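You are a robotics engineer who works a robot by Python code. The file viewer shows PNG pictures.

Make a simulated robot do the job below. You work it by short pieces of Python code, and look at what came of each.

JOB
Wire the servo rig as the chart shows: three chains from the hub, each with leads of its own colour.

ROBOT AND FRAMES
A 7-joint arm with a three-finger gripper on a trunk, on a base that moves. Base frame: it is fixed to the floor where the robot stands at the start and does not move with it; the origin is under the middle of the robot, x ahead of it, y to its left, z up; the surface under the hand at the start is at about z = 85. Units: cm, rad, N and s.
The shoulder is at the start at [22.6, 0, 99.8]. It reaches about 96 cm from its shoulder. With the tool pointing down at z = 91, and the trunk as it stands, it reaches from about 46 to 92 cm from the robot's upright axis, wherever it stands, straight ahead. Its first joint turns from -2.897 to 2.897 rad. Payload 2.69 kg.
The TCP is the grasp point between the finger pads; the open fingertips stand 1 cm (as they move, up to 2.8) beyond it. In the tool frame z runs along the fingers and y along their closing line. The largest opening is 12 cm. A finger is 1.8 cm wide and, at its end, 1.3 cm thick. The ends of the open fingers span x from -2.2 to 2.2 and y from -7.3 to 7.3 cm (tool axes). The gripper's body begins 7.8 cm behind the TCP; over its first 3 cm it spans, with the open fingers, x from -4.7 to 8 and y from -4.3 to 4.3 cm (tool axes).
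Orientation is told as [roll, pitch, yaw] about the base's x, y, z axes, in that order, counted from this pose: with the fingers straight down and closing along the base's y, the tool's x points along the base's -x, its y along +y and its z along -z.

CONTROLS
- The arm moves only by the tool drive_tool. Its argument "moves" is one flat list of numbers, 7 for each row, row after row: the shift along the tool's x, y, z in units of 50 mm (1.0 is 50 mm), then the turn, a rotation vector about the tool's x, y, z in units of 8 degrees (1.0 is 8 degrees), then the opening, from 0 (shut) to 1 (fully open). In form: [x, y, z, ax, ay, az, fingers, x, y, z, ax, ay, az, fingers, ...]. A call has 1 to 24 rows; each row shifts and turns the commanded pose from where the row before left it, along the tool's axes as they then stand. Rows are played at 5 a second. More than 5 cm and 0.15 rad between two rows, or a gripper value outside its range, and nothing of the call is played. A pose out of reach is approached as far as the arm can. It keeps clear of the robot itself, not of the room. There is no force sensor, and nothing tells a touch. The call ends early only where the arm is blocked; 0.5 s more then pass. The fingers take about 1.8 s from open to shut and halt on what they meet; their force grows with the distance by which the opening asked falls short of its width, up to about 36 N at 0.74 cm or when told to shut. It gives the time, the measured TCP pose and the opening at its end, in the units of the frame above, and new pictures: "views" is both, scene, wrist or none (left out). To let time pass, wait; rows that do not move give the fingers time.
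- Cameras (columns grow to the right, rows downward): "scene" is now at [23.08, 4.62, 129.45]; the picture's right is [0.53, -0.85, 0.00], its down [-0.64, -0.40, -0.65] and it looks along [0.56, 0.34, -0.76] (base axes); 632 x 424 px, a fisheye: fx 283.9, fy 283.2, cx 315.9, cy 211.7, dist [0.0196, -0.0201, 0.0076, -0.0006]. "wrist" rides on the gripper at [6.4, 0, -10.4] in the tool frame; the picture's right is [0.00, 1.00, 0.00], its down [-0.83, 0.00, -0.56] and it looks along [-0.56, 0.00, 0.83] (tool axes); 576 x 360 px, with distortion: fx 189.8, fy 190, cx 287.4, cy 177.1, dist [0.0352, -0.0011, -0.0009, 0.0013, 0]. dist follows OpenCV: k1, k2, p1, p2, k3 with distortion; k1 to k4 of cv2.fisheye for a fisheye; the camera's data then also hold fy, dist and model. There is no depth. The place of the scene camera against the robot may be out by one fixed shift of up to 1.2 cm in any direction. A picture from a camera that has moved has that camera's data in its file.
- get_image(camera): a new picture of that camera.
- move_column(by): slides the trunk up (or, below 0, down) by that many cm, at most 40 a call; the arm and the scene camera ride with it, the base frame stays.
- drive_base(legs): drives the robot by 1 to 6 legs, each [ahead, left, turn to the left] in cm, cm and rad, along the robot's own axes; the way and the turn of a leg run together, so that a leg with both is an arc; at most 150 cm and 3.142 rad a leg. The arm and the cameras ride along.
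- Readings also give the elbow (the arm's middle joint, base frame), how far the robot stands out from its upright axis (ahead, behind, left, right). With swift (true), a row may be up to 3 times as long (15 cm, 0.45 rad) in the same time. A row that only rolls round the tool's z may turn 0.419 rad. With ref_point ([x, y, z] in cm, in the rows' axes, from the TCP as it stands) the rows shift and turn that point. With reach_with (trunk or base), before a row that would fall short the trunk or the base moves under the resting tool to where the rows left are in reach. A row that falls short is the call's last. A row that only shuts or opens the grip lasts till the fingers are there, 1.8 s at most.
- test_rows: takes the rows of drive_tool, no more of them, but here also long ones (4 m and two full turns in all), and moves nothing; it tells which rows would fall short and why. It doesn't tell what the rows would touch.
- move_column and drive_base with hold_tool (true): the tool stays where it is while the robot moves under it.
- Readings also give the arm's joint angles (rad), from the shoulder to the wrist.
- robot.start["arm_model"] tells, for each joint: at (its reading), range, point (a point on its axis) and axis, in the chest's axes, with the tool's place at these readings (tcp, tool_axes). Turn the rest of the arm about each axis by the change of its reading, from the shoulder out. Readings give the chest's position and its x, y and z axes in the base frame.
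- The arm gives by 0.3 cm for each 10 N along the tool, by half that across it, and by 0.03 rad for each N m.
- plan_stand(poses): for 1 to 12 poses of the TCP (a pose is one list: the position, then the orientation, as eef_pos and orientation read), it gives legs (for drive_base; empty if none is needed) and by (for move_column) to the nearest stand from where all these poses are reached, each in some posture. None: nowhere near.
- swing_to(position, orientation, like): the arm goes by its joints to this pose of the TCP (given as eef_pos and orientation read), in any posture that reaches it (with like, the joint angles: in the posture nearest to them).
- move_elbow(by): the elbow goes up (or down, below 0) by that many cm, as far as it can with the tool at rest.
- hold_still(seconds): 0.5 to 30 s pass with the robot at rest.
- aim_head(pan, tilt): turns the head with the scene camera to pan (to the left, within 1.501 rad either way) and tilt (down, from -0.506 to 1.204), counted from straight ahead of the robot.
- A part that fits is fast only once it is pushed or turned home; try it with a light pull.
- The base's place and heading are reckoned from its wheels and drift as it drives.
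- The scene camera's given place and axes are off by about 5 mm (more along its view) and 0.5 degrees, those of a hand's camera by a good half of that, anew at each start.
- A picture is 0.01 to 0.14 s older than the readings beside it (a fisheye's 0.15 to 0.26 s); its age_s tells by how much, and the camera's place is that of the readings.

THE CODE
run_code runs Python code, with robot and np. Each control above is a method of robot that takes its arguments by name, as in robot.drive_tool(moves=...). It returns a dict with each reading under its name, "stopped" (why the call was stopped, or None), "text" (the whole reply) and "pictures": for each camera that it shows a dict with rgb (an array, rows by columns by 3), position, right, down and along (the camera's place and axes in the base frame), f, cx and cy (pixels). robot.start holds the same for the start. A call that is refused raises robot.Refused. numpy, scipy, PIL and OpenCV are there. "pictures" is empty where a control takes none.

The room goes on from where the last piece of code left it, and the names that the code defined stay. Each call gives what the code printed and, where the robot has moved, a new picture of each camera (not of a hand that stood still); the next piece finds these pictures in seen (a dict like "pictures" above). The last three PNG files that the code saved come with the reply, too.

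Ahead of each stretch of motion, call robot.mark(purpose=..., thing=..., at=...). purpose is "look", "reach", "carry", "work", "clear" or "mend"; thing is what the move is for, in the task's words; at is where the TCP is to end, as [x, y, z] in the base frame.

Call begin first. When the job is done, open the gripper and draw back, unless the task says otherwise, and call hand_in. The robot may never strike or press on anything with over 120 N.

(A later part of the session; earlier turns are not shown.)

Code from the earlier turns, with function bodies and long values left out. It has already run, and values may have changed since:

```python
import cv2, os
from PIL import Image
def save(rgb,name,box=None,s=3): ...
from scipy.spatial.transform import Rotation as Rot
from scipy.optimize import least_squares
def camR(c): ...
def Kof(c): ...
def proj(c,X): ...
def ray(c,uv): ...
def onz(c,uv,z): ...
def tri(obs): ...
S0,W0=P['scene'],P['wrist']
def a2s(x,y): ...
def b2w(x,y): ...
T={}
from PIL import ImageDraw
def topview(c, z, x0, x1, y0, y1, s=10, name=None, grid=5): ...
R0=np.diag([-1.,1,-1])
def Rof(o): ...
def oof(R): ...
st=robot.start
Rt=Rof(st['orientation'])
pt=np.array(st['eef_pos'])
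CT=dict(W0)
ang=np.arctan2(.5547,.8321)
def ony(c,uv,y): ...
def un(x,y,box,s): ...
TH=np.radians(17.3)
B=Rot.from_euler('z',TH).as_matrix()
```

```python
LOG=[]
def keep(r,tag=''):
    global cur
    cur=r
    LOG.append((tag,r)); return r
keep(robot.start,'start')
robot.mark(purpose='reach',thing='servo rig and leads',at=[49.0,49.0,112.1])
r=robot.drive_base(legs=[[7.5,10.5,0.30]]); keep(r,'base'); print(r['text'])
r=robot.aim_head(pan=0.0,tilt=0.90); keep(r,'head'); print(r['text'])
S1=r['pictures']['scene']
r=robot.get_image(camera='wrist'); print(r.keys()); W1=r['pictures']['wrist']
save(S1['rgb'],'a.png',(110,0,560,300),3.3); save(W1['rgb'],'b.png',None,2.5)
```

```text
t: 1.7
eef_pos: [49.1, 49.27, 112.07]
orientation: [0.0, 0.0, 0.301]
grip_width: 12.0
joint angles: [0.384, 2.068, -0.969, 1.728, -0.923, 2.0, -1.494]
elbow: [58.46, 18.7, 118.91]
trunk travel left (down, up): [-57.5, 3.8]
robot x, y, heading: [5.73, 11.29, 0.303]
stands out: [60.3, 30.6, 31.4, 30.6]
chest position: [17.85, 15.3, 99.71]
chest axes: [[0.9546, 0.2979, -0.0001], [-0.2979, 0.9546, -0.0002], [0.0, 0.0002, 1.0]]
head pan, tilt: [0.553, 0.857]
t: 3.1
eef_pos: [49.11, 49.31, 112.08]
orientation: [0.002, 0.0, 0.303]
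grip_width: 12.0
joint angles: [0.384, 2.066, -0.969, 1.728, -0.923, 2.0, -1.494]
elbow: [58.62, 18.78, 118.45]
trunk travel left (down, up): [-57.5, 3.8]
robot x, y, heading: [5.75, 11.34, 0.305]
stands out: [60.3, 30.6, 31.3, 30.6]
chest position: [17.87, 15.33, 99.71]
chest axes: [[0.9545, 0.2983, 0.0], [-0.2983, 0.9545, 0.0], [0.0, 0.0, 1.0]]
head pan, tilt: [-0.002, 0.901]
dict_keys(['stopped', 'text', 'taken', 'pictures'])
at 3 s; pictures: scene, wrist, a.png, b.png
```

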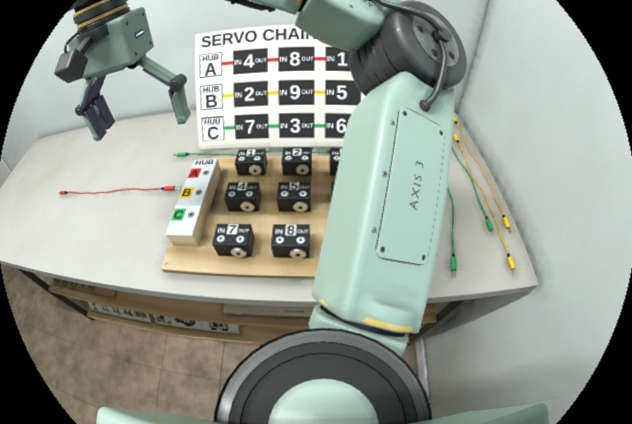

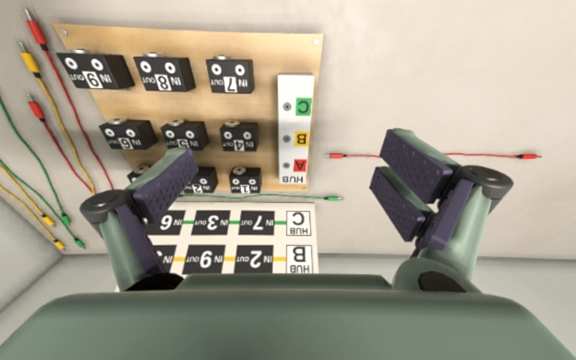

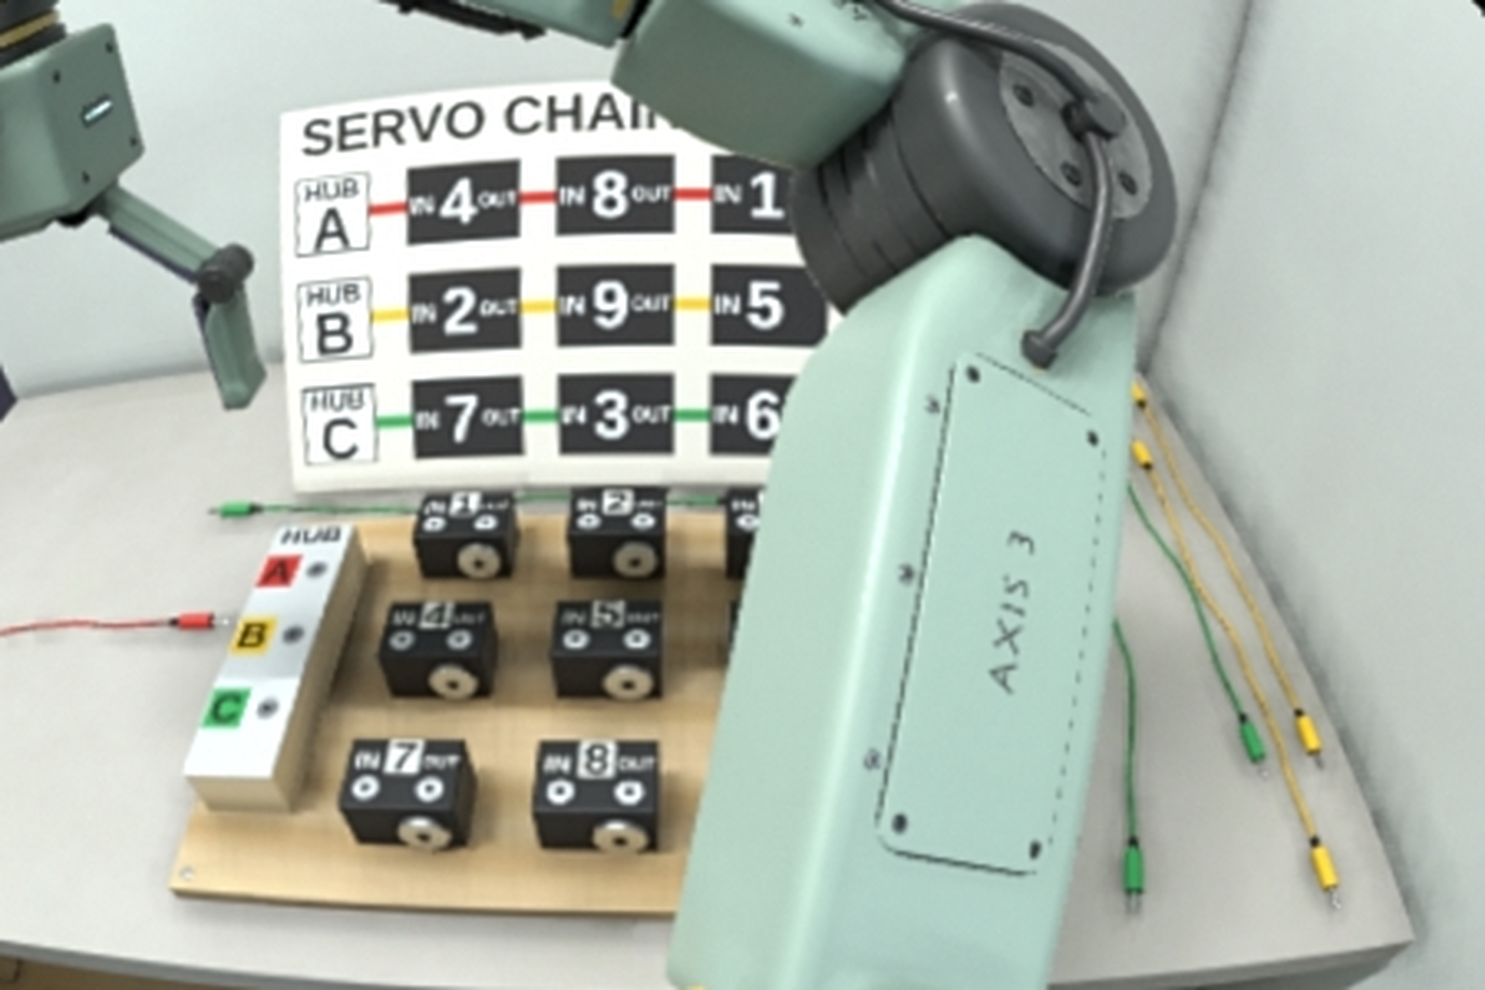

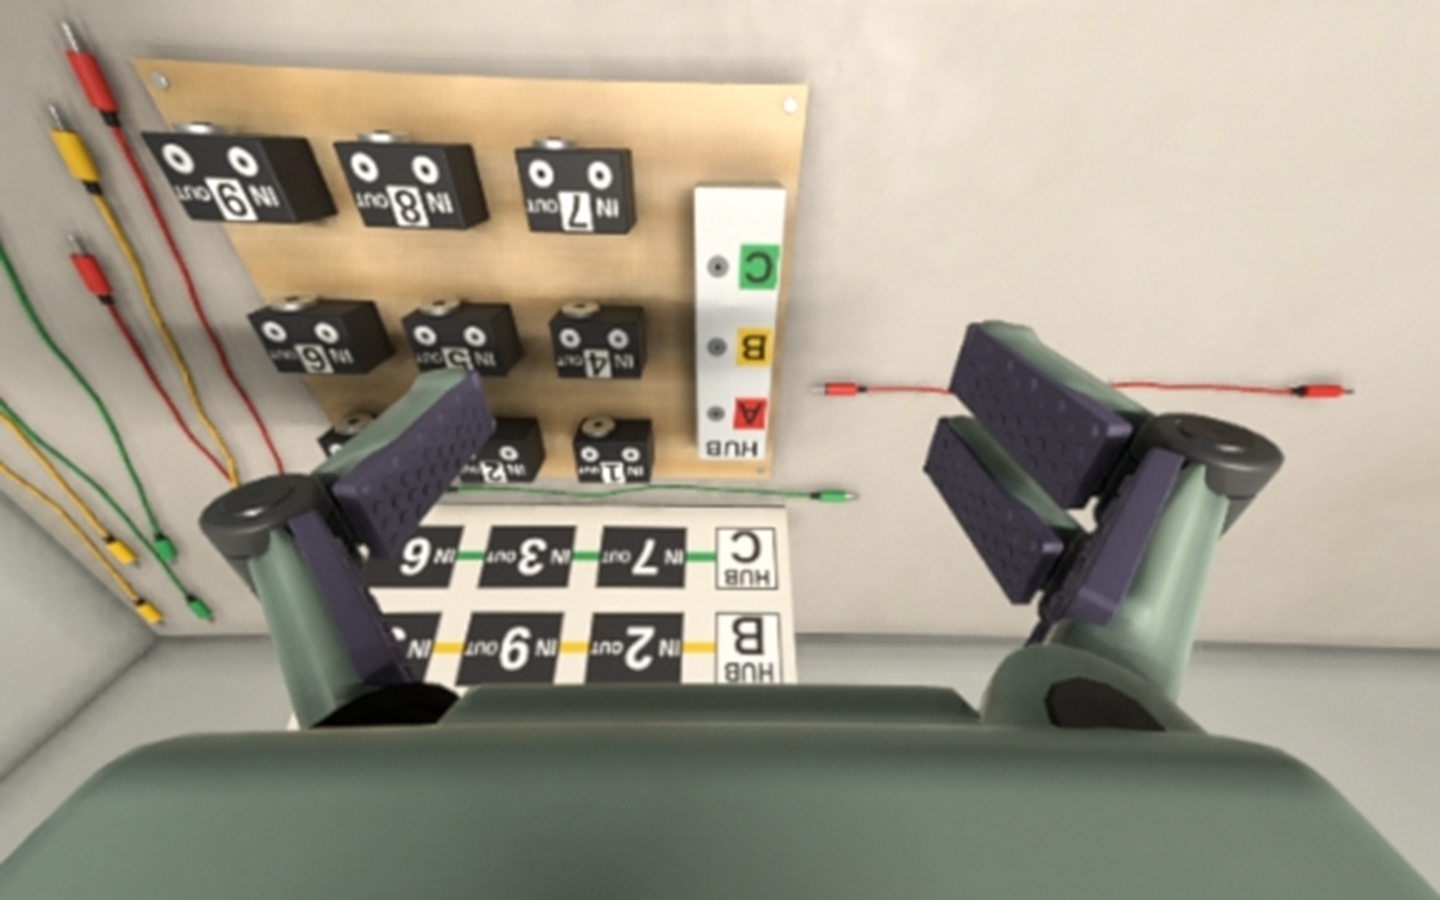

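```python
from scipy.spatial.transform import Slerp
from scipy.interpolate import PchipInterpolator
AM=robot.start['arm_model']
def fk(q,r=None):
    r=r or cur
    pts=[np.array(p,float) for p in AM['point']]+[np.array(AM['tcp'],float)]
    ax=[np.array(a,float)/np.linalg.norm(a) for a in AM['axis']]; R=np.array(AM['tool_axes']).T
    for i in range(7):
        Q=Rot.from_rotvec(ax[i]*(q[i]-AM['at'][i])).as_matrix()
        for j in range(i+1,8): pts[j]=pts[i]+Q@(pts[j]-pts[i])
        for j in range(i+1,7): ax[j]=Q@ax[j]
        R=Q@R
    C=np.array(r['chest axes']).T; o=np.array(r['chest position'])
    return np.array([o+C@p for p in pts]),C@R
def Rb(psi,tilt=0,roll=0):
    """bench-frame tool rotation: psi = heading of tool +x (deg, 0=away, 90=left); tilt>0: fingers lean to tool +x; roll>0: fingers lean to tool +y"""
    R=Rot.from_euler('z',np.radians(psi-180)).as_matrix()@R0
    return R@Rot.from_euler('y',np.radians(tilt)).as_matrix()@Rot.from_euler('x',-np.radians(roll)).as_matrix()
def meas(r=None):
    r=r or cur; return np.array(r['eef_pos'])@B, B.T@Rof(r['orientation'])
CMD={'p':None,'R':None,'g':1.0}
def sync(): CMD['p'],CMD['R']=meas()
sync()
def mkrows(poses,p=None,R=None):
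    p=CMD['p'].copy() if p is None else p; R=CMD['R'].copy() if R is None else R; rows=[]
    for (p2,R2,g) in poses:
        rows+=list(R.T@(p2-p)/5)+list(np.degrees(Rot.from_matrix(R.T@R2).as_rotvec())/8)+[float(np.clip(g,0,1))]
        p,R=np.array(p2,float),R2
    return [float(x) for x in rows]
def plan(wps,step=3.5,rstep=0.13,nmin=1,ease=True):
    """wps: list of (pos,R or None,opening cm or None); smooth path through them"""
    ps=[CMD['p']];Rs=[CMD['R']];gs=[CMD['g']]
    for p,R,g in wps:
        ps.append(np.array(p,float));Rs.append(Rs[-1] if R is None else R);gs.append(gs[-1] if g is None else g/12)
    cost=[]
    for i in range(len(wps)):
        rv=Rot.from_matrix(Rs[i].T@Rs[i+1]).as_rotvec()
        cost.append(max(np.linalg.norm(ps[i+1]-ps[i])/step,np.linalg.norm(rv)/rstep,abs(gs[i+1]-gs[i])*9,0.3))
    t=np.r_[0,np.cumsum(cost)]
    f=PchipInterpolator(t,np.array(ps)); sl=Slerp(t,Rot.from_matrix(np.array(Rs)))
    n=max(nmin,int(np.ceil(t[-1]*(1.15 if ease else 1))))
    while True:
        u=np.arange(1,n+1)/n
        if ease and n>3: u=u-0.35*np.sin(2*np.pi*u)/(2*np.pi)
        tt=np.clip(u*t[-1],0,t[-1]); out=list(zip(f(tt),sl(tt).as_matrix(),np.interp(tt,t,gs)))
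        a=np.array(mkrows(out)).reshape(-1,7)
        if np.linalg.norm(a[:,:3],axis=1).max()<0.98 and np.linalg.norm(a[:,3:6],axis=1).max()<1.06: return out
        n+=1
def benchcam(c):
    c=dict(c)
    for k in ('position','right','down','along'): c[k]=np.asarray(c[k],float)@B
    return c
VIEWS=[]
def status(r=None):
    r=r or cur; p,R=meas(r); e=np.degrees(Rot.from_matrix(CMD['R'].T@R).as_rotvec())
    print('t',r['t'],'p',p.round(2),'dp',(p-CMD['p']).round(2),'drot',e.round(2),'grip',r['grip_width'],'q',r['joint angles'],'elbow',(np.array(r['elbow'])@B).round(0),'stopped',r['stopped'])
def play(poses,views='both',tag='',**kw):
    global W,S
    for i in range(0,len(poses),24):
        ch=poses[i:i+24]; last=i+24>=len(poses)
        r=robot.drive_tool(moves=mkrows(ch),views=views if last else 'none',**kw); keep(r,tag)
        CMD['p'],CMD['R'],CMD['g']=np.array(ch[-1][0],float),ch[-1][1],ch[-1][2]
        if r['stopped']:
            status(); print(r['text']); sync(); raise RuntimeError('stopped')
    status()
    if 'wrist' in r['pictures']:
        W=benchcam(r['pictures']['wrist']); W['tp'],W['tR']=meas(); W['tag']=tag; W['cp'],W['cR']=CMD['p'].copy(),CMD['R'].copy(); W['grip']=r['grip_width']; VIEWS.append(W)
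    if 'scene' in r['pictures']: S=benchcam(r['pictures']['scene'])
    return r
def mark(purpose,thing,p): robot.mark(purpose=purpose,thing=thing,at=[float(x) for x in (B@np.array(p,float)).round(1)])
def test(poses):
    k=max(1,int(np.ceil(len(poses)/24))); ch=poses[::-1][::k][::-1]
    print(robot.test_rows(moves=mkrows(ch))['text'])
W=benchcam(W1);W['tp'],W['tR']=meas();W['tag']='w1';W['cp'],W['cR']=meas();VIEWS.append(W);S=benchcam(S1)
print(meas(),fk(cur['joint angles'])[0]@B)
a=onz(W,[b2w(82,55),b2w(104,108),b2w(68,22)],85.6);print(a)
pp=plan([((58,12,102),Rb(180),4),((54.5,-4.8,93),Rb(180),2.4),((54.5,-4.8,88),None,None),((53.8,-5,88),Rb(90),None),((57.5,11.7,97),Rb(90),None)])
test(pp)
```

```text
(array([ 61.5518579 ,  32.47517496, 112.08      ]), array([[-9.99999440e-01, -1.05803709e-03, -2.11607700e-06],
       [-1.05803921e-03,  9.99997440e-01,  1.99999755e-03],
       [-5.42101086e-20,  1.99999867e-03, -9.99998000e-01]])) [[ 31.62059339   9.33200235 109.71      ]
 [ 31.62059339   9.33200235  99.71      ]
 [ 40.43866616   5.78295732 104.8372676 ]
 [ 61.20950788   0.54515656 118.56751378]
 [ 63.28461569  10.31685286 125.31388182]
 [ 61.56941114  32.49776853 135.53398714]
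 [ 61.56155942  32.50070325 128.53399216]
 [ 61.53299926  32.52763268 111.99402362]]
[[52.90991066 -4.61975507 85.6       ]
 [55.36185042 -5.22236758 85.6       ]
 [51.50893072 -4.2864492  85.6       ]]
every row is in reach
at 3 s; pictures: scene, wrist
```

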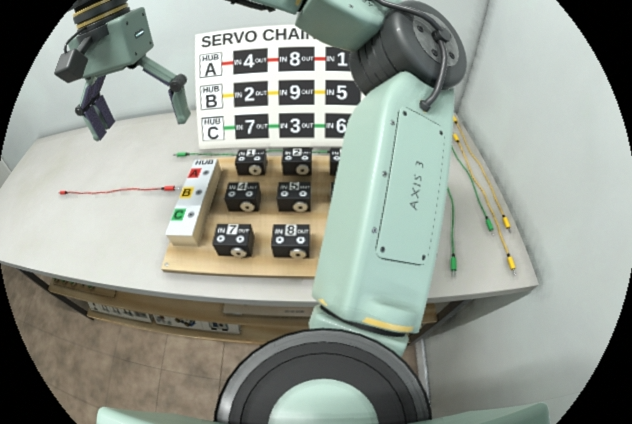

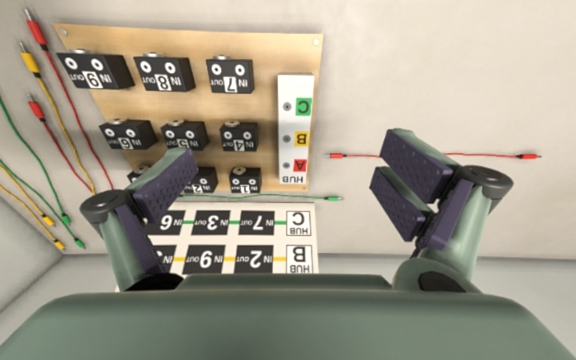

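```python
mark('reach','red lead plug',(54.4,-4.9,88))
play(plan([((58,12,103),Rb(174),5)]),tag='mid')
save(W['rgb'],'a.png',None,2.5)
```

```text
t 5.2 p [ 57.89  11.95 102.96] dp [-0.11 -0.05 -0.04] drot [ 0.17 -0.11  0.01] grip 5.0 q [1.145, 1.887, -0.829, 2.239, -0.831, 1.888, -1.695] elbow [ 48. -20. 113.] stopped None
at 5 s; pictures: scene, wrist, a.png
```

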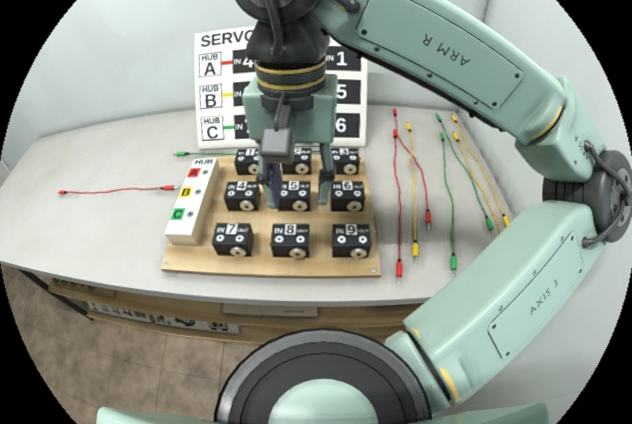

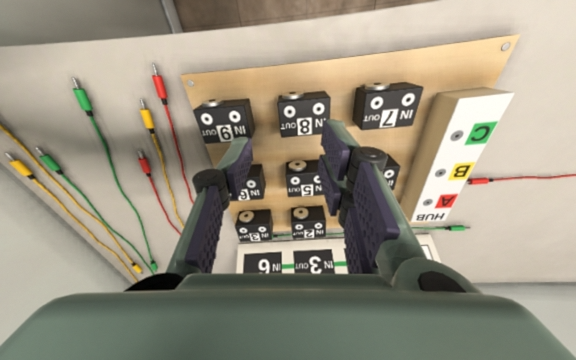

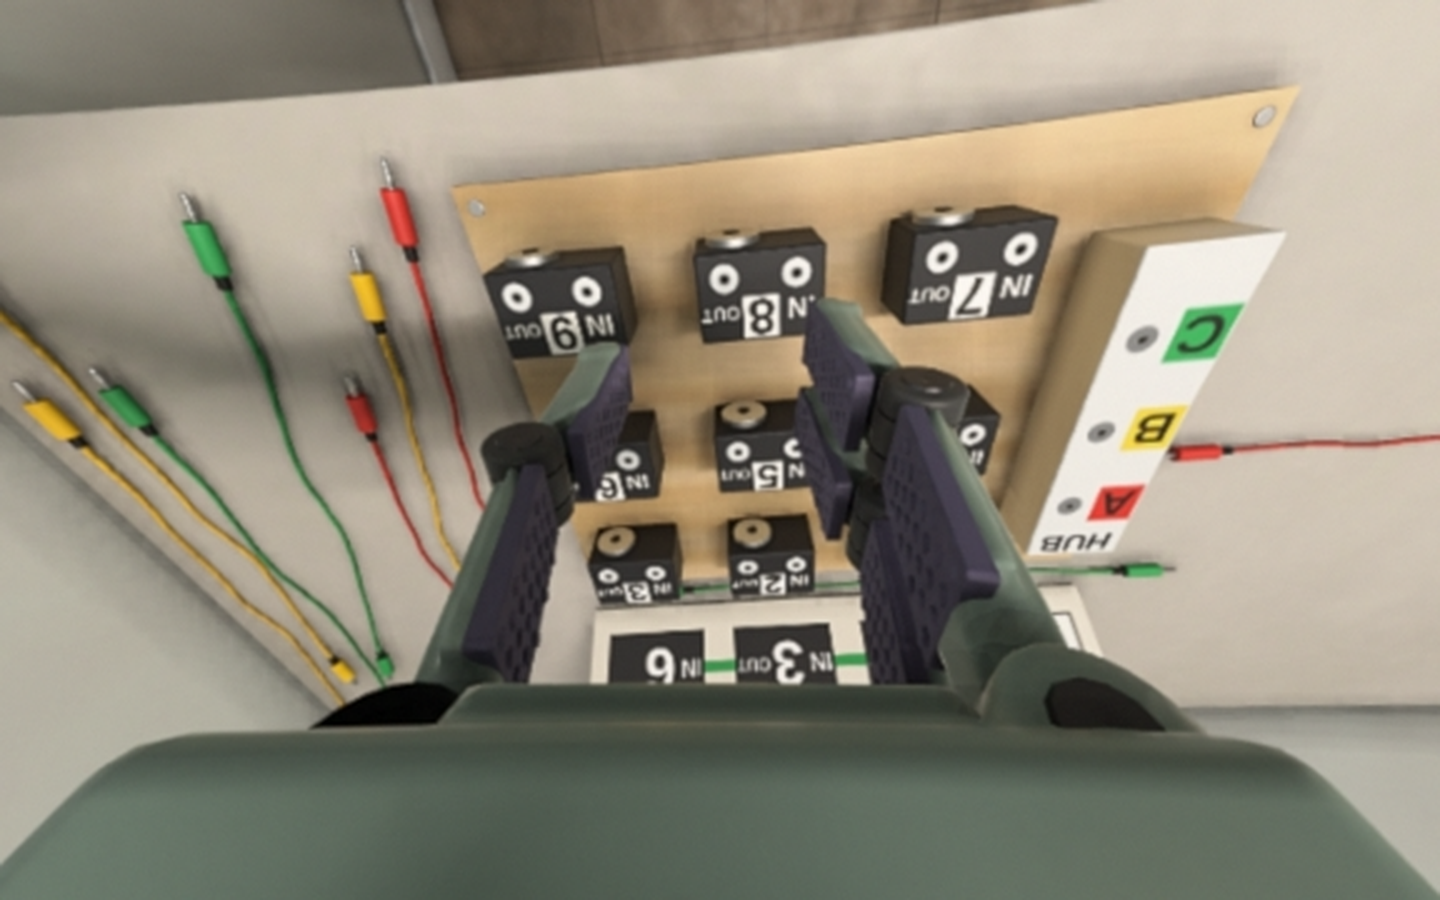

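```python
print(onz(W,[b2w(385,157),b2w(392,190),b2w(407,245),b2w(412,262)],85.6))
play(plan([((55.5,-2,98),Rb(168),2.8),((54.6,-5.0,92),Rb(166.5),2.4)]),tag='pre1')
save(W['rgb'],'a.png',(188,40,388,240),6)
save(S['rgb'],'b.png',(320,170,480,310),7)
```

```text
[[51.53193783 -3.93544975 85.6       ]
 [52.91255609 -4.30355034 85.6       ]
 [55.46901547 -4.79655139 85.6       ]
 [56.329436   -4.94042822 85.6       ]]
t 7.5 p [54.57 -5.19 92.07] dp [-0.03 -0.19  0.07] drot [ 0.29 -0.12 -0.21] grip 2.42 q [1.831, 1.759, -1.077, 2.443, -1.07, 1.731, -2.206] elbow [ 26. -25. 108.] stopped None
at 8 s; pictures: scene, wrist, a.png, b.png
```

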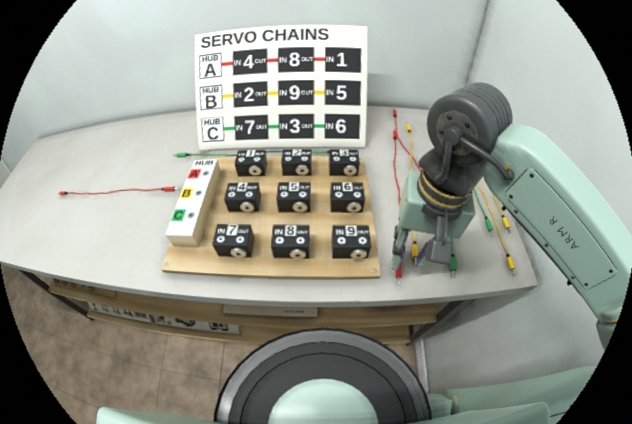

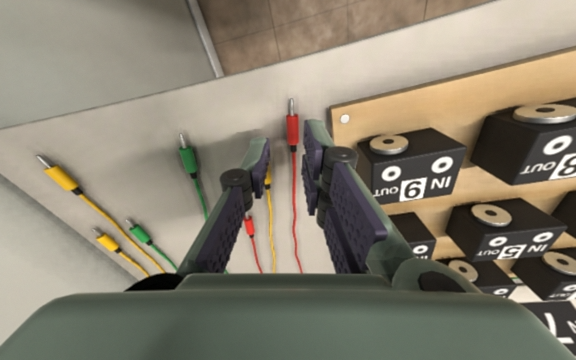

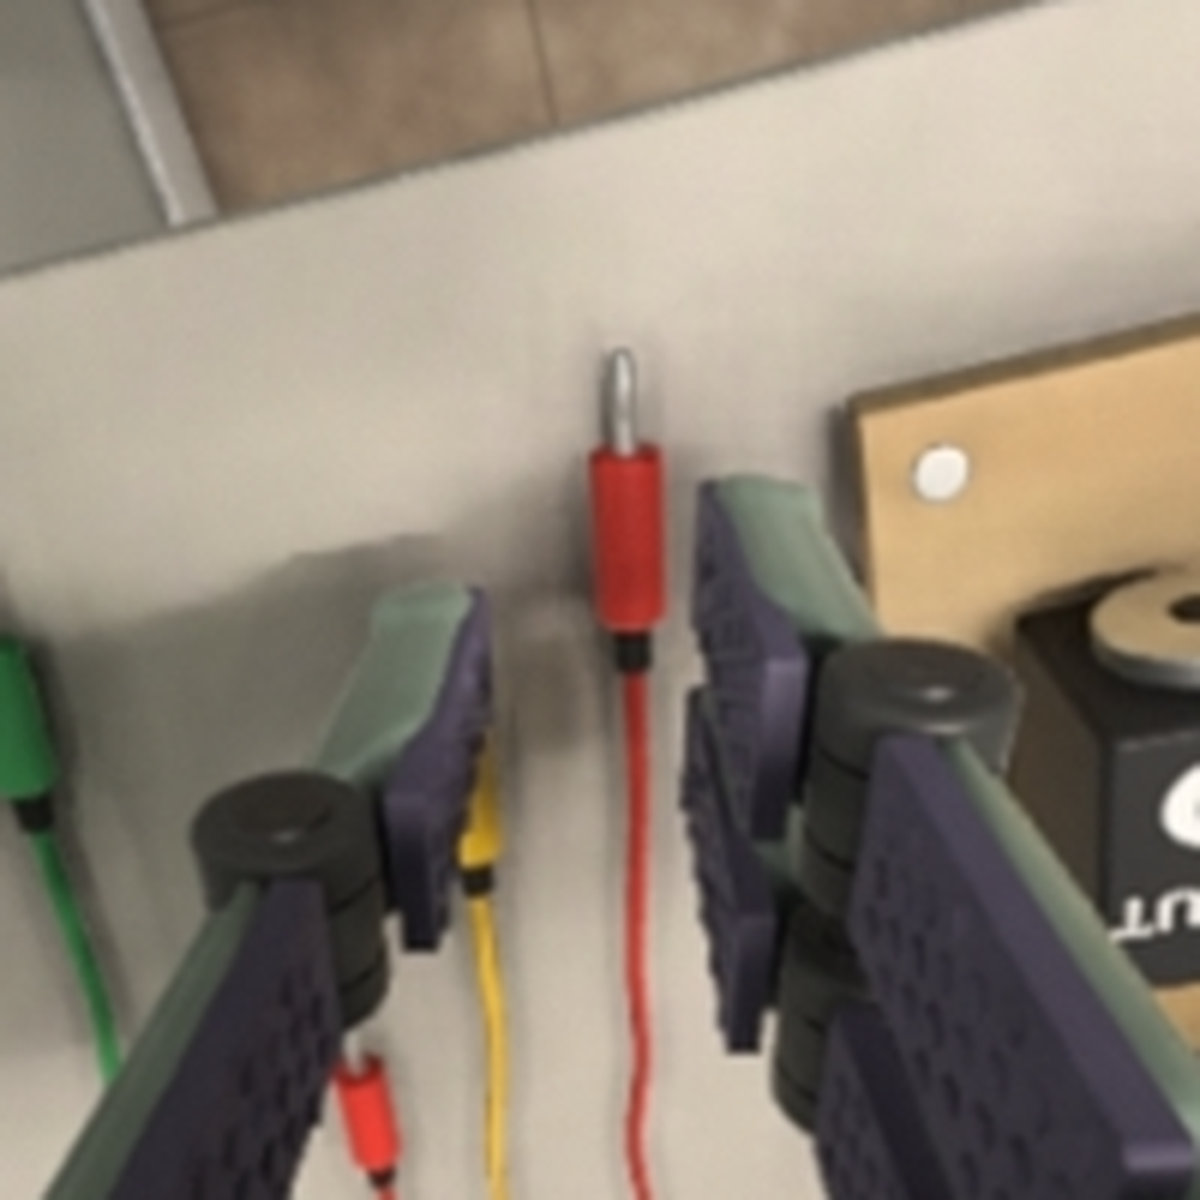

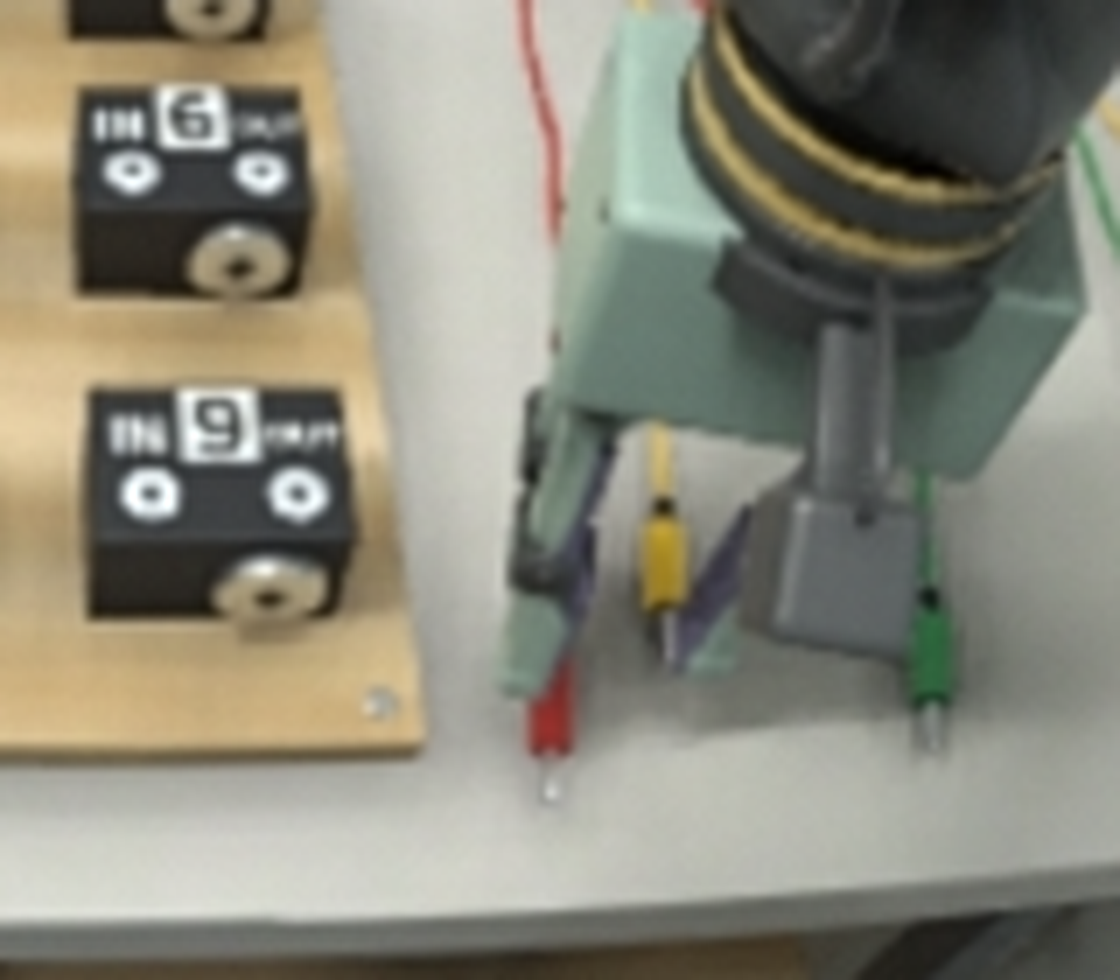

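```python
SOCK={}
for i in range(9):
    row,col=divmod(i,3); v=76.7-9.6*row; w=24.5-9.6*col
    SOCK[f'{i+1}in']=np.array([v,w+.2,91.0]); SOCK[f'{i+1}out']=np.array([v,w-3.1,91.0])
for k,v in zip('ABC',(72.4,67.4,62.4)): SOCK[k]=np.array([v,31.2,91.2])
def patch(c,X,h=1.6,res=0.025):
    n=int(h/res); a=np.arange(-n,n+1)*res
    V,Wd=np.meshgrid(X[0]-a,X[1]-a,indexing='ij')
    uv=proj(c,np.c_[V.ravel(),Wd.ravel(),np.full(V.size,X[2])]).reshape(V.shape+(2,)).astype(np.float32)
    return cv2.remap(np.asarray(c['rgb'],np.uint8),uv[...,0],uv[...,1],cv2.INTER_CUBIC),n
def findring(c,X,hub=False,h=1.9,res=0.025):
    im,n=patch(c,X,h,res); g=im.astype(np.float32).mean(2)
    m=int(0.9/res); a=np.arange(-m,m+1)*res; r=np.hypot(*np.meshgrid(a,a))
    sg=lambda x:1/(1+np.exp(-x/0.035))
    if hub: t=0.1+0.45*sg(r-0.22)+0.45*sg(r-0.68)
    else: t=sg(r-0.22)*sg(0.68-r)
    sc=cv2.matchTemplate(g,t.astype(np.float32),cv2.TM_CCOEFF_NORMED,mask=(r<0.88).astype(np.float32))
    sc=np.nan_to_num(sc,nan=0,posinf=0,neginf=0); i,j=np.unravel_index(sc.argmax(),sc.shape)
    Y=np.array([X[0]-(i+m-n)*res,X[1]-(j+m-n)*res,X[2]])
    return Y,proj(c,Y)[0],float(sc.max())
for c in VIEWS:
    c['obs']={}
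    for k,X in SOCK.items():
        uv=proj(c,X)[0]
        if not(8<uv[0]<568 and 8<uv[1]<272): continue
        Y,uv,s=findring(c,X,len(k)==1)
        if s>0.8: c['obs'][k]=uv
        print(c['tag'],k,Y.round(2),round(s,2))
im,_=patch(VIEWS[1],SOCK['8in'],2.5,0.01);Image.fromarray(im).save('a.png')
```

```text
w1 1in [77.2 25.4 91. ] 0.95
w1 1out [77.18 22.08 91.  ] 0.95
w1 2in [77.12 15.6  91.  ] 0.94
w1 2out [77.25 12.38 91.  ] 0.51
w1 3in [77.68  6.13 91.  ] 0.41
w1 3out [77.03  2.38 91.  ] 0.56
w1 4in [67.38 25.5  91.  ] 0.96
w1 4out [67.38 22.15 91.  ] 0.96
w1 5in [67.3  15.68 91.  ] 0.96
w1 5out [67.3  12.32 91.  ] 0.95
w1 6in [67.25  5.83 91.  ] 0.94
w1 6out [67.23  2.45 91.  ] 0.94
w1 7in [57.6  25.58 91.  ] 0.98
w1 7out [57.58 22.25 91.  ] 0.98
w1 8in [57.52 15.75 91.  ] 0.98
w1 8out [57.5 12.4 91. ] 0.98
w1 9in [57.45  5.9  91.  ] 0.98
w1 9out [57.42  2.53 91.  ] 0.98
w1 A [73.2  32.17 91.2 ] 0.87
w1 B [67.85 32.17 91.2 ] 0.8
w1 C [62.5  32.17 91.2 ] 0.67
mid 1in [76.9  24.28 91.  ] 0.45
mid 1out [76.12 20.42 91.  ] 0.39
mid 2in [76.68 15.32 91.  ] 0.93
mid 2out [76.65 12.05 91.  ] 0.94
mid 3in [76.6   5.68 91.  ] 0.94
mid 3out [76.58  2.38 91.  ] 0.93
mid 4in [67.13 25.08 91.  ] 0.95
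mid 4out [67.73 21.3  91.  ] 0.3
mid 5in [67.08 15.35 91.  ] 0.62
mid 5out [67.03 12.12 91.  ] 0.96
mid 6in [66.98  5.75 91.  ] 0.97
mid 6out [66.25  1.55 91.  ] 0.35
mid 7in [57.48 25.18 91.  ] 0.98
mid 7out [57.45 21.9  91.  ] 0.98
mid 8in [57.4  15.52 91.  ] 0.98
mid 8out [57.38 12.23 91.  ] 0.98
mid 9in [57.32  5.83 91.  ] 0.98
mid 9out [57.3   2.55 91.  ] 0.98
mid A [72.75 31.6  91.2 ] 0.97
mid B [67.5  31.65 91.2 ] 0.97
mid C [62.28 31.72 91.2 ] 0.98
pre1 5in [66.78 14.55 91.  ] 0.94
pre1 5out [66.75 11.35 91.  ] 0.95
pre1 6in [66.73  5.08 91.  ] 0.95
pre1 6out [67.03  1.23 91.  ] 0.21
pre1 8out [57.28 11.48 91.  ] 0.95
pre1 9in [57.22  5.2  91.  ] 0.96
pre1 9out [57.2   1.95 91.  ] 0.96
at 8 s; pictures: a.png
```

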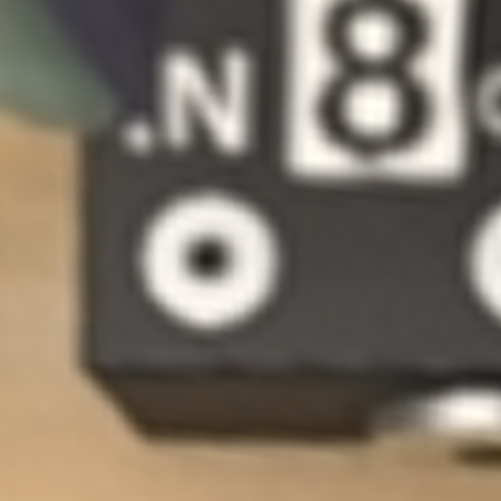

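```python
for c in VIEWS:
    c['obs']={k:uv for k,uv in c['obs'].items() if findring(c,SOCK[k],len(k)==1)[2]>0.9}
Rc0=camR(CT); tc0=np.array([6.4,0,-10.4])
HE={'R':Rc0.copy(),'t':tc0.copy(),'f':1.0}
def camat(c,tp,tR,he=None):
    he=he or HE; c2=dict(c); R=tR@he['R']; c2['position']=tp+tR@he['t']; c2['right'],c2['down'],c2['along']=R.T
    c2['f']=189.8*he['f'];c2['fy']=190*he['f']; return c2
def grid(a):
    v0,w0,z0,th,pv,pw,io,hv,hw,hz,hp=a; out={}
    Q=Rot.from_euler('z',th).as_matrix(); o=np.array([v0,w0,z0])
    for i in range(9):
        row,col=divmod(i,3)
        out[f'{i+1}in']=o+Q@np.array([(1-row)*pv,(1-col)*pw+io/2,0]); out[f'{i+1}out']=o+Q@np.array([(1-row)*pv,(1-col)*pw-io/2,0])
    for j,k in enumerate('ABC'): out[k]=o+Q@np.array([hv+(1-j)*hp,hw,hz])
    return out
GA=np.array([67.2,13.5,91,0,9.7,9.7,3.3,.3,18,0,5.2])
def BA(views,freef=False,show=True):
    global GA,SOCK
    def unpack(x):
        he={'R':Rc0@Rot.from_rotvec(x[11:14]).as_matrix(),'t':tc0+x[14:17],'f':1+x[17]}
        return grid(x[:11]),he
    def res(x):
        G,he=unpack(x); out=[x[11:14]/0.006,x[14:17]/0.3,[x[17]/(0.01 if freef else 1e-5)]]
        for i,c in enumerate(views):
            d=x[18+6*i:24+6*i]; out+=[d[:3]/0.04,d[3:]/0.0015]
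            cc=camat(c,c['tp']+d[:3],Rot.from_rotvec(d[3:]).as_matrix()@c['tR'],he)
            ks=list(c['obs']); out.append(((proj(cc,[G[k] for k in ks])-np.array([c['obs'][k] for k in ks]))/0.2).ravel())
        return np.concatenate(out)
    s=least_squares(res,np.r_[GA,np.zeros(7+6*len(views))],loss='soft_l1',f_scale=2)
    G,he=unpack(s.x); GA=s.x[:11]; SOCK=G; HE.update(he)
    sd=np.sqrt(np.diag(np.linalg.inv(s.jac.T@s.jac)))
    if show:
        print('grid',GA.round(3),'sd',sd[:11].round(3));print('he rot',s.x[11:14].round(4),'t',he['t'].round(2),sd[14:17].round(2),'f',round(he['f'],4),'rms',np.sqrt(np.mean(s.fun**2)).round(2))
        for i,c in enumerate(views): print(c['tag'],len(c['obs']),s.x[18+6*i:21+6*i].round(2),s.x[21+6*i:24+6*i].round(4))
    return s
s=BA(VIEWS); s=BA(VIEWS,True)
```

```text
grid [ 6.7421e+01  1.3629e+01  9.0346e+01 -9.0000e-03  9.9670e+00  9.9880e+00
  3.3920e+00  6.2600e-01  1.8821e+01 -2.0200e-01  5.5170e+00] sd [3.3200000e-01 3.3000000e-01 3.0600000e-01 3.0000000e-03 2.4000000e-02
 2.2000000e-02 1.1000000e-02 1.6487711e+04 1.9881941e+04 2.2908378e+04
 5.4470430e+03]
he rot [-0.0013  0.0044 -0.0035] t [  6.61  -0.15 -10.4 ] [0.31 0.3  0.3 ] f 1.0 rms 0.44
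w1 15 [-0.02  0.01  0.02] [-0.0004  0.0007 -0.0004]
mid 16 [ 0.06 -0.06  0.01] [ 0.     -0.0005  0.0009]
pre1 6 [-0.03  0.05 -0.03] [ 0.0004 -0.0004 -0.    ]
grid [ 6.7405e+01  1.3625e+01  9.0375e+01 -8.0000e-03  9.9620e+00  9.9900e+00
  3.3930e+00  6.6200e-01  1.8868e+01 -2.4900e-01  5.5250e+00] sd [3.2300000e-01 3.3500000e-01 3.0900000e-01 3.0000000e-03 2.5000000e-02
 2.2000000e-02 1.1000000e-02 2.8230693e+04 3.4196138e+04 3.9312454e+04
 9.3562520e+03]
he rot [-0.0001  0.0052 -0.0042] t [  6.56  -0.18 -10.39] [0.31 0.31 0.3 ] f 0.9973 rms 0.44
w1 15 [-0.02  0.01  0.01] [-0.0002  0.0007 -0.0004]
mid 16 [ 0.06 -0.07  0.  ] [-0.0001 -0.0005  0.0009]
pre1 6 [-0.04  0.04 -0.02] [ 0.0004 -0.0003 -0.    ]
at 8 s; pictures: none, as the robot has not moved
```

```python
np.set_printoptions(suppress=True,linewidth=150)
save(W1['rgb'],'a.png',(360,115,460,255),9)
save(W1['rgb'],'b.png',(120,135,220,235),10)
save(W['rgb'],'c.png',(238,110,338,225),11)
```

```text
at 8 s; pictures: a.png, b.png, c.png
```

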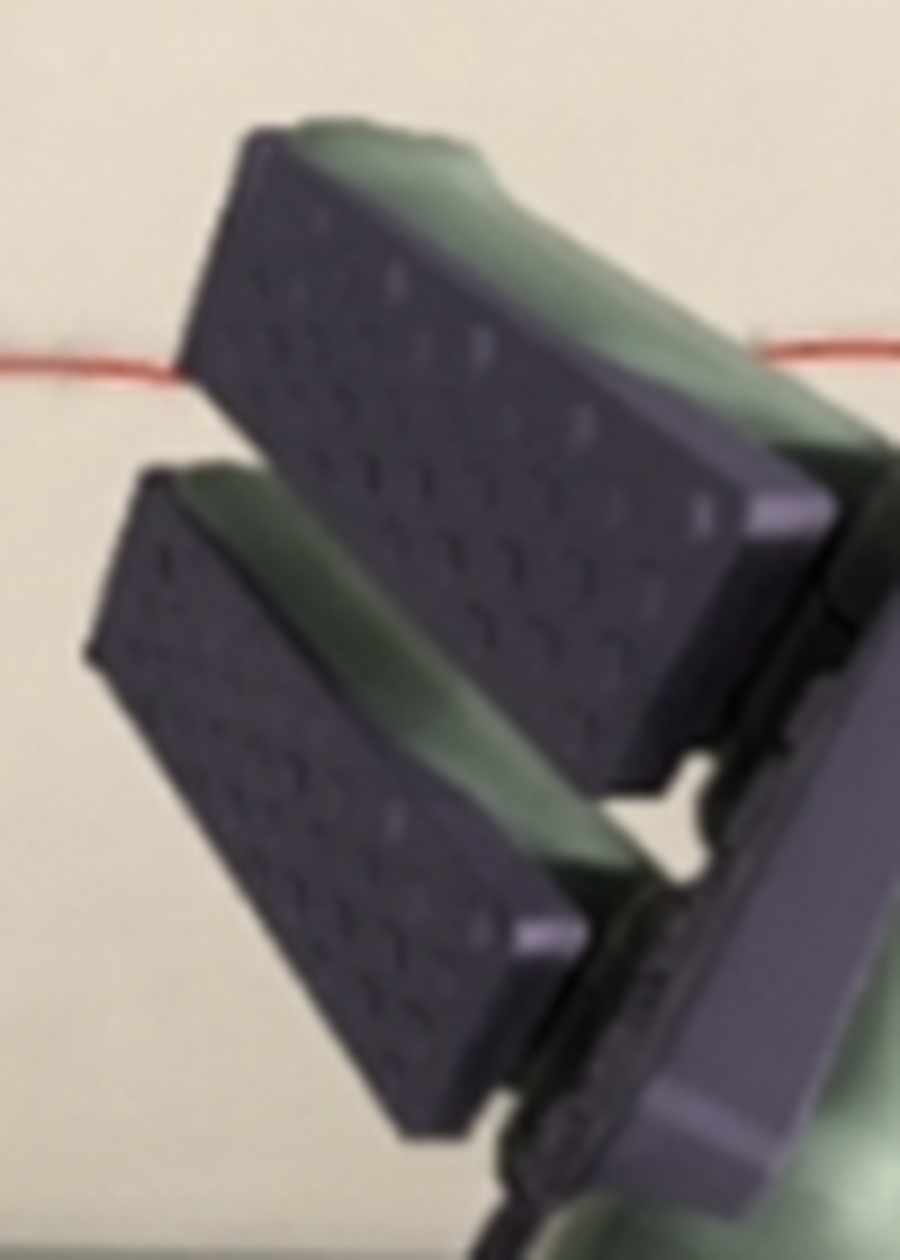

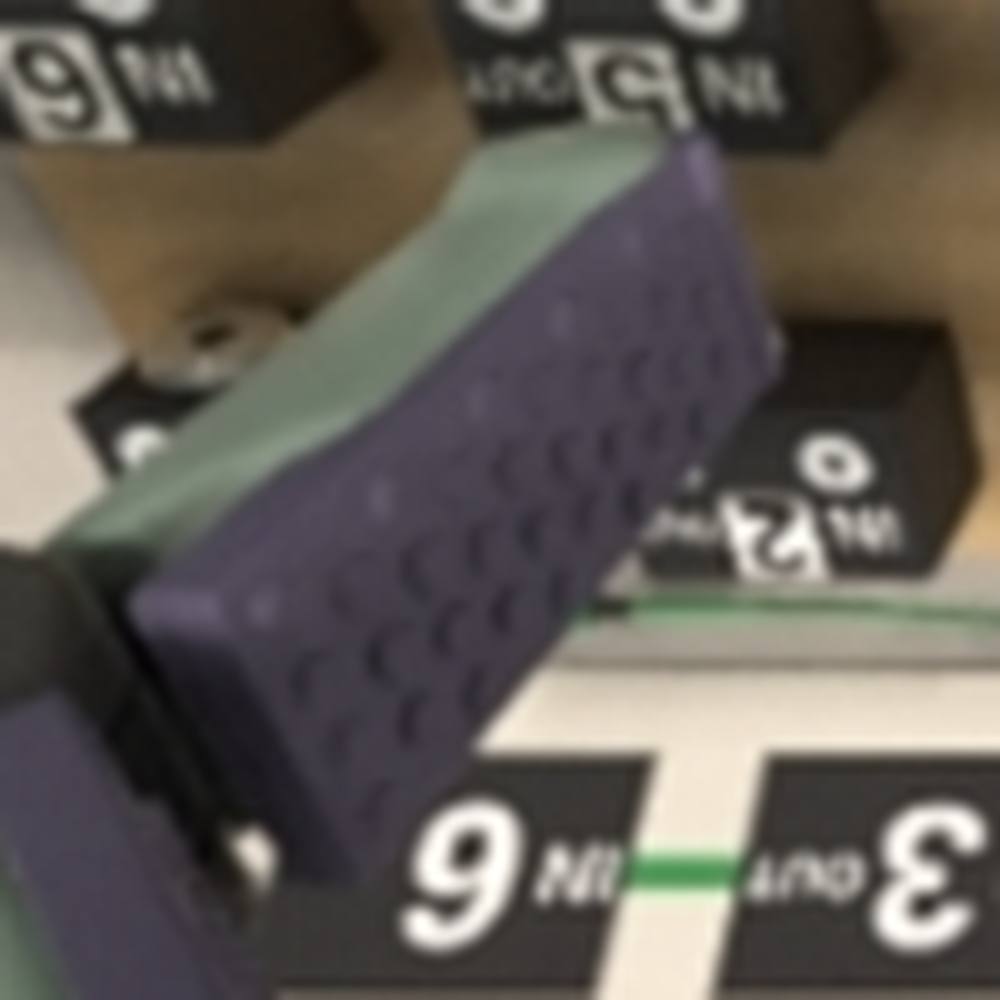

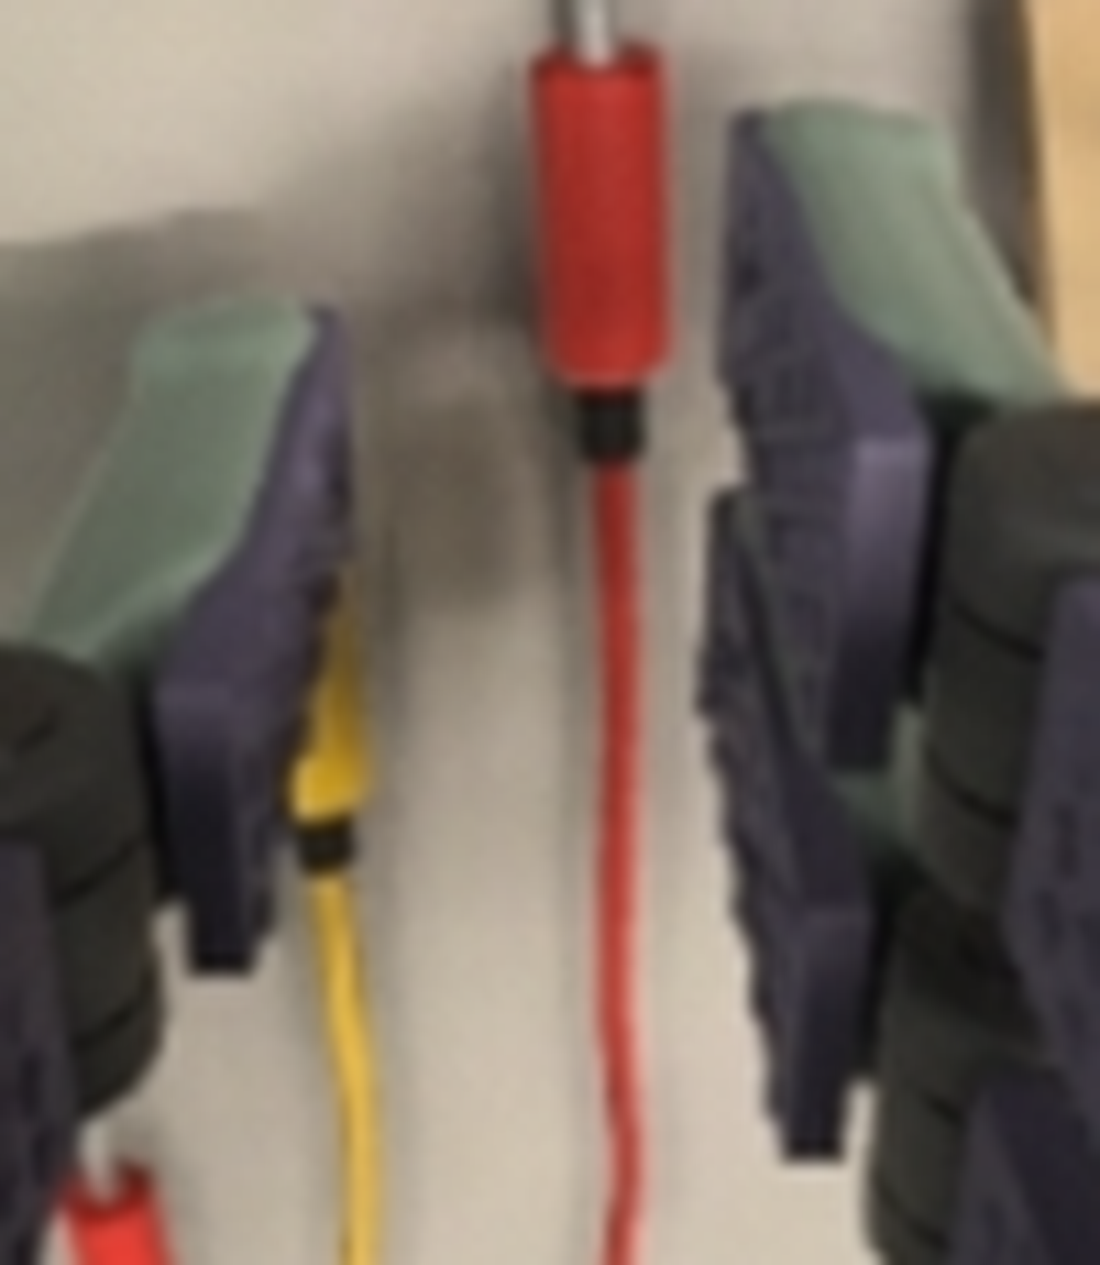

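```python
fo=[] # (uv, finger centre x, side of pad (+1/-1), y sign, tip?1:0, state)
bx=(360,115)
for p,cx,sx,tip in [((246,126),1.3,1,1),((177,378),1.3,-1,1),((748,505),1.3,1,0),((590,798),1.3,-1,0),((143,468),-1.3,1,1),((84,655),-1.3,-1,1),((514,925),-1.3,1,0),((402,1138),-1.3,-1,0)]:
    fo.append((un(*p,bx,9),cx,sx,1,tip,0))
for p,cx,sx,tip in [((708,133),0,1,1),((780,372),0,-1,1),((220,600),0,1,0),((340,885),0,-1,0)]: fo.append((un(*p,(120,135),10),cx,sx,-1,tip,0))
for p,cx,sx,tip in [((731,112),1.3,1,1),((722,378),1.3,-1,1),((858,440),1.3,1,0),((835,768),1.3,-1,0),((712,492),-1.3,1,1),((700,710),-1.3,-1,1),((806,908),-1.3,1,0),((785,1160),-1.3,-1,0)]: fo.append((un(*p,(238,110),11),cx,sx,1,tip,1))
for p,cx,sx,tip in [((338,308),0,1,1),((350,555),0,-1,1),((228,690),0,1,0),((250,972),0,-1,0)]: fo.append((un(*p,(238,110),11),cx,sx,-1,tip,1))
def fres(x):
    he=dict(HE);he['t']=x[:3]; he['R']=HE['R']@Rot.from_rotvec(x[9:12]).as_matrix(); c=camat(W,np.zeros(3),np.eye(3),he); out=[]
    for uv,cx,sx,sy,tip,stt in fo:
        X=[cx/1.3*x[8]+sx*x[3],sy*([6,1.21][stt]+x[4]),[x[5],x[6]][stt]-(0 if tip else x[7])]
        out+=list((proj(c,X)[0]-uv)/0.4)
    return np.r_[out,(x[5]-0.97)/0.05,x[9:12]/0.002,(x[8]-1.3)/0.03]
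s=least_squares(fres,[6.4,0,-10.4,.85,0,1,2.8,4.8,1.3,0,0,0]);print(s.x.round(3),np.sqrt(np.diag(np.linalg.inv(s.jac.T@s.jac))).round(3),s.fun.round(1))
TF=s.x[:3].copy()
```

```text
[  6.064  -0.01  -10.338   0.87    0.173   0.97    2.841   4.808   1.301   0.009   0.005  -0.001] [0.019 0.02  0.059 0.006 0.01  0.05  0.054 0.021 0.007 0.002 0.001 0.001] [ 1.4  1.6  0.2 -3.7 -0.2 -1.5 -1.9  1.1  0.8 -0.3  1.3 -0.9  0.6  0.7 -0.2  1.9 -2.3 -0.3 -2.7 -1.9 -1.7  0.5  6.2  1.1  4.5  0.7  2.8 -0.9 -2.8
  0.4 -4.8  0.8  3.4 -0.6  3.  -2.2 -1.3  1.  -1.9  0.5 -3.6  0.3 -3.5 -2.7  1.8  0.3  2.4  1.2 -0.   4.3  2.7 -0.3  0. ]
at 8 s; pictures: none, as the robot has not moved
```

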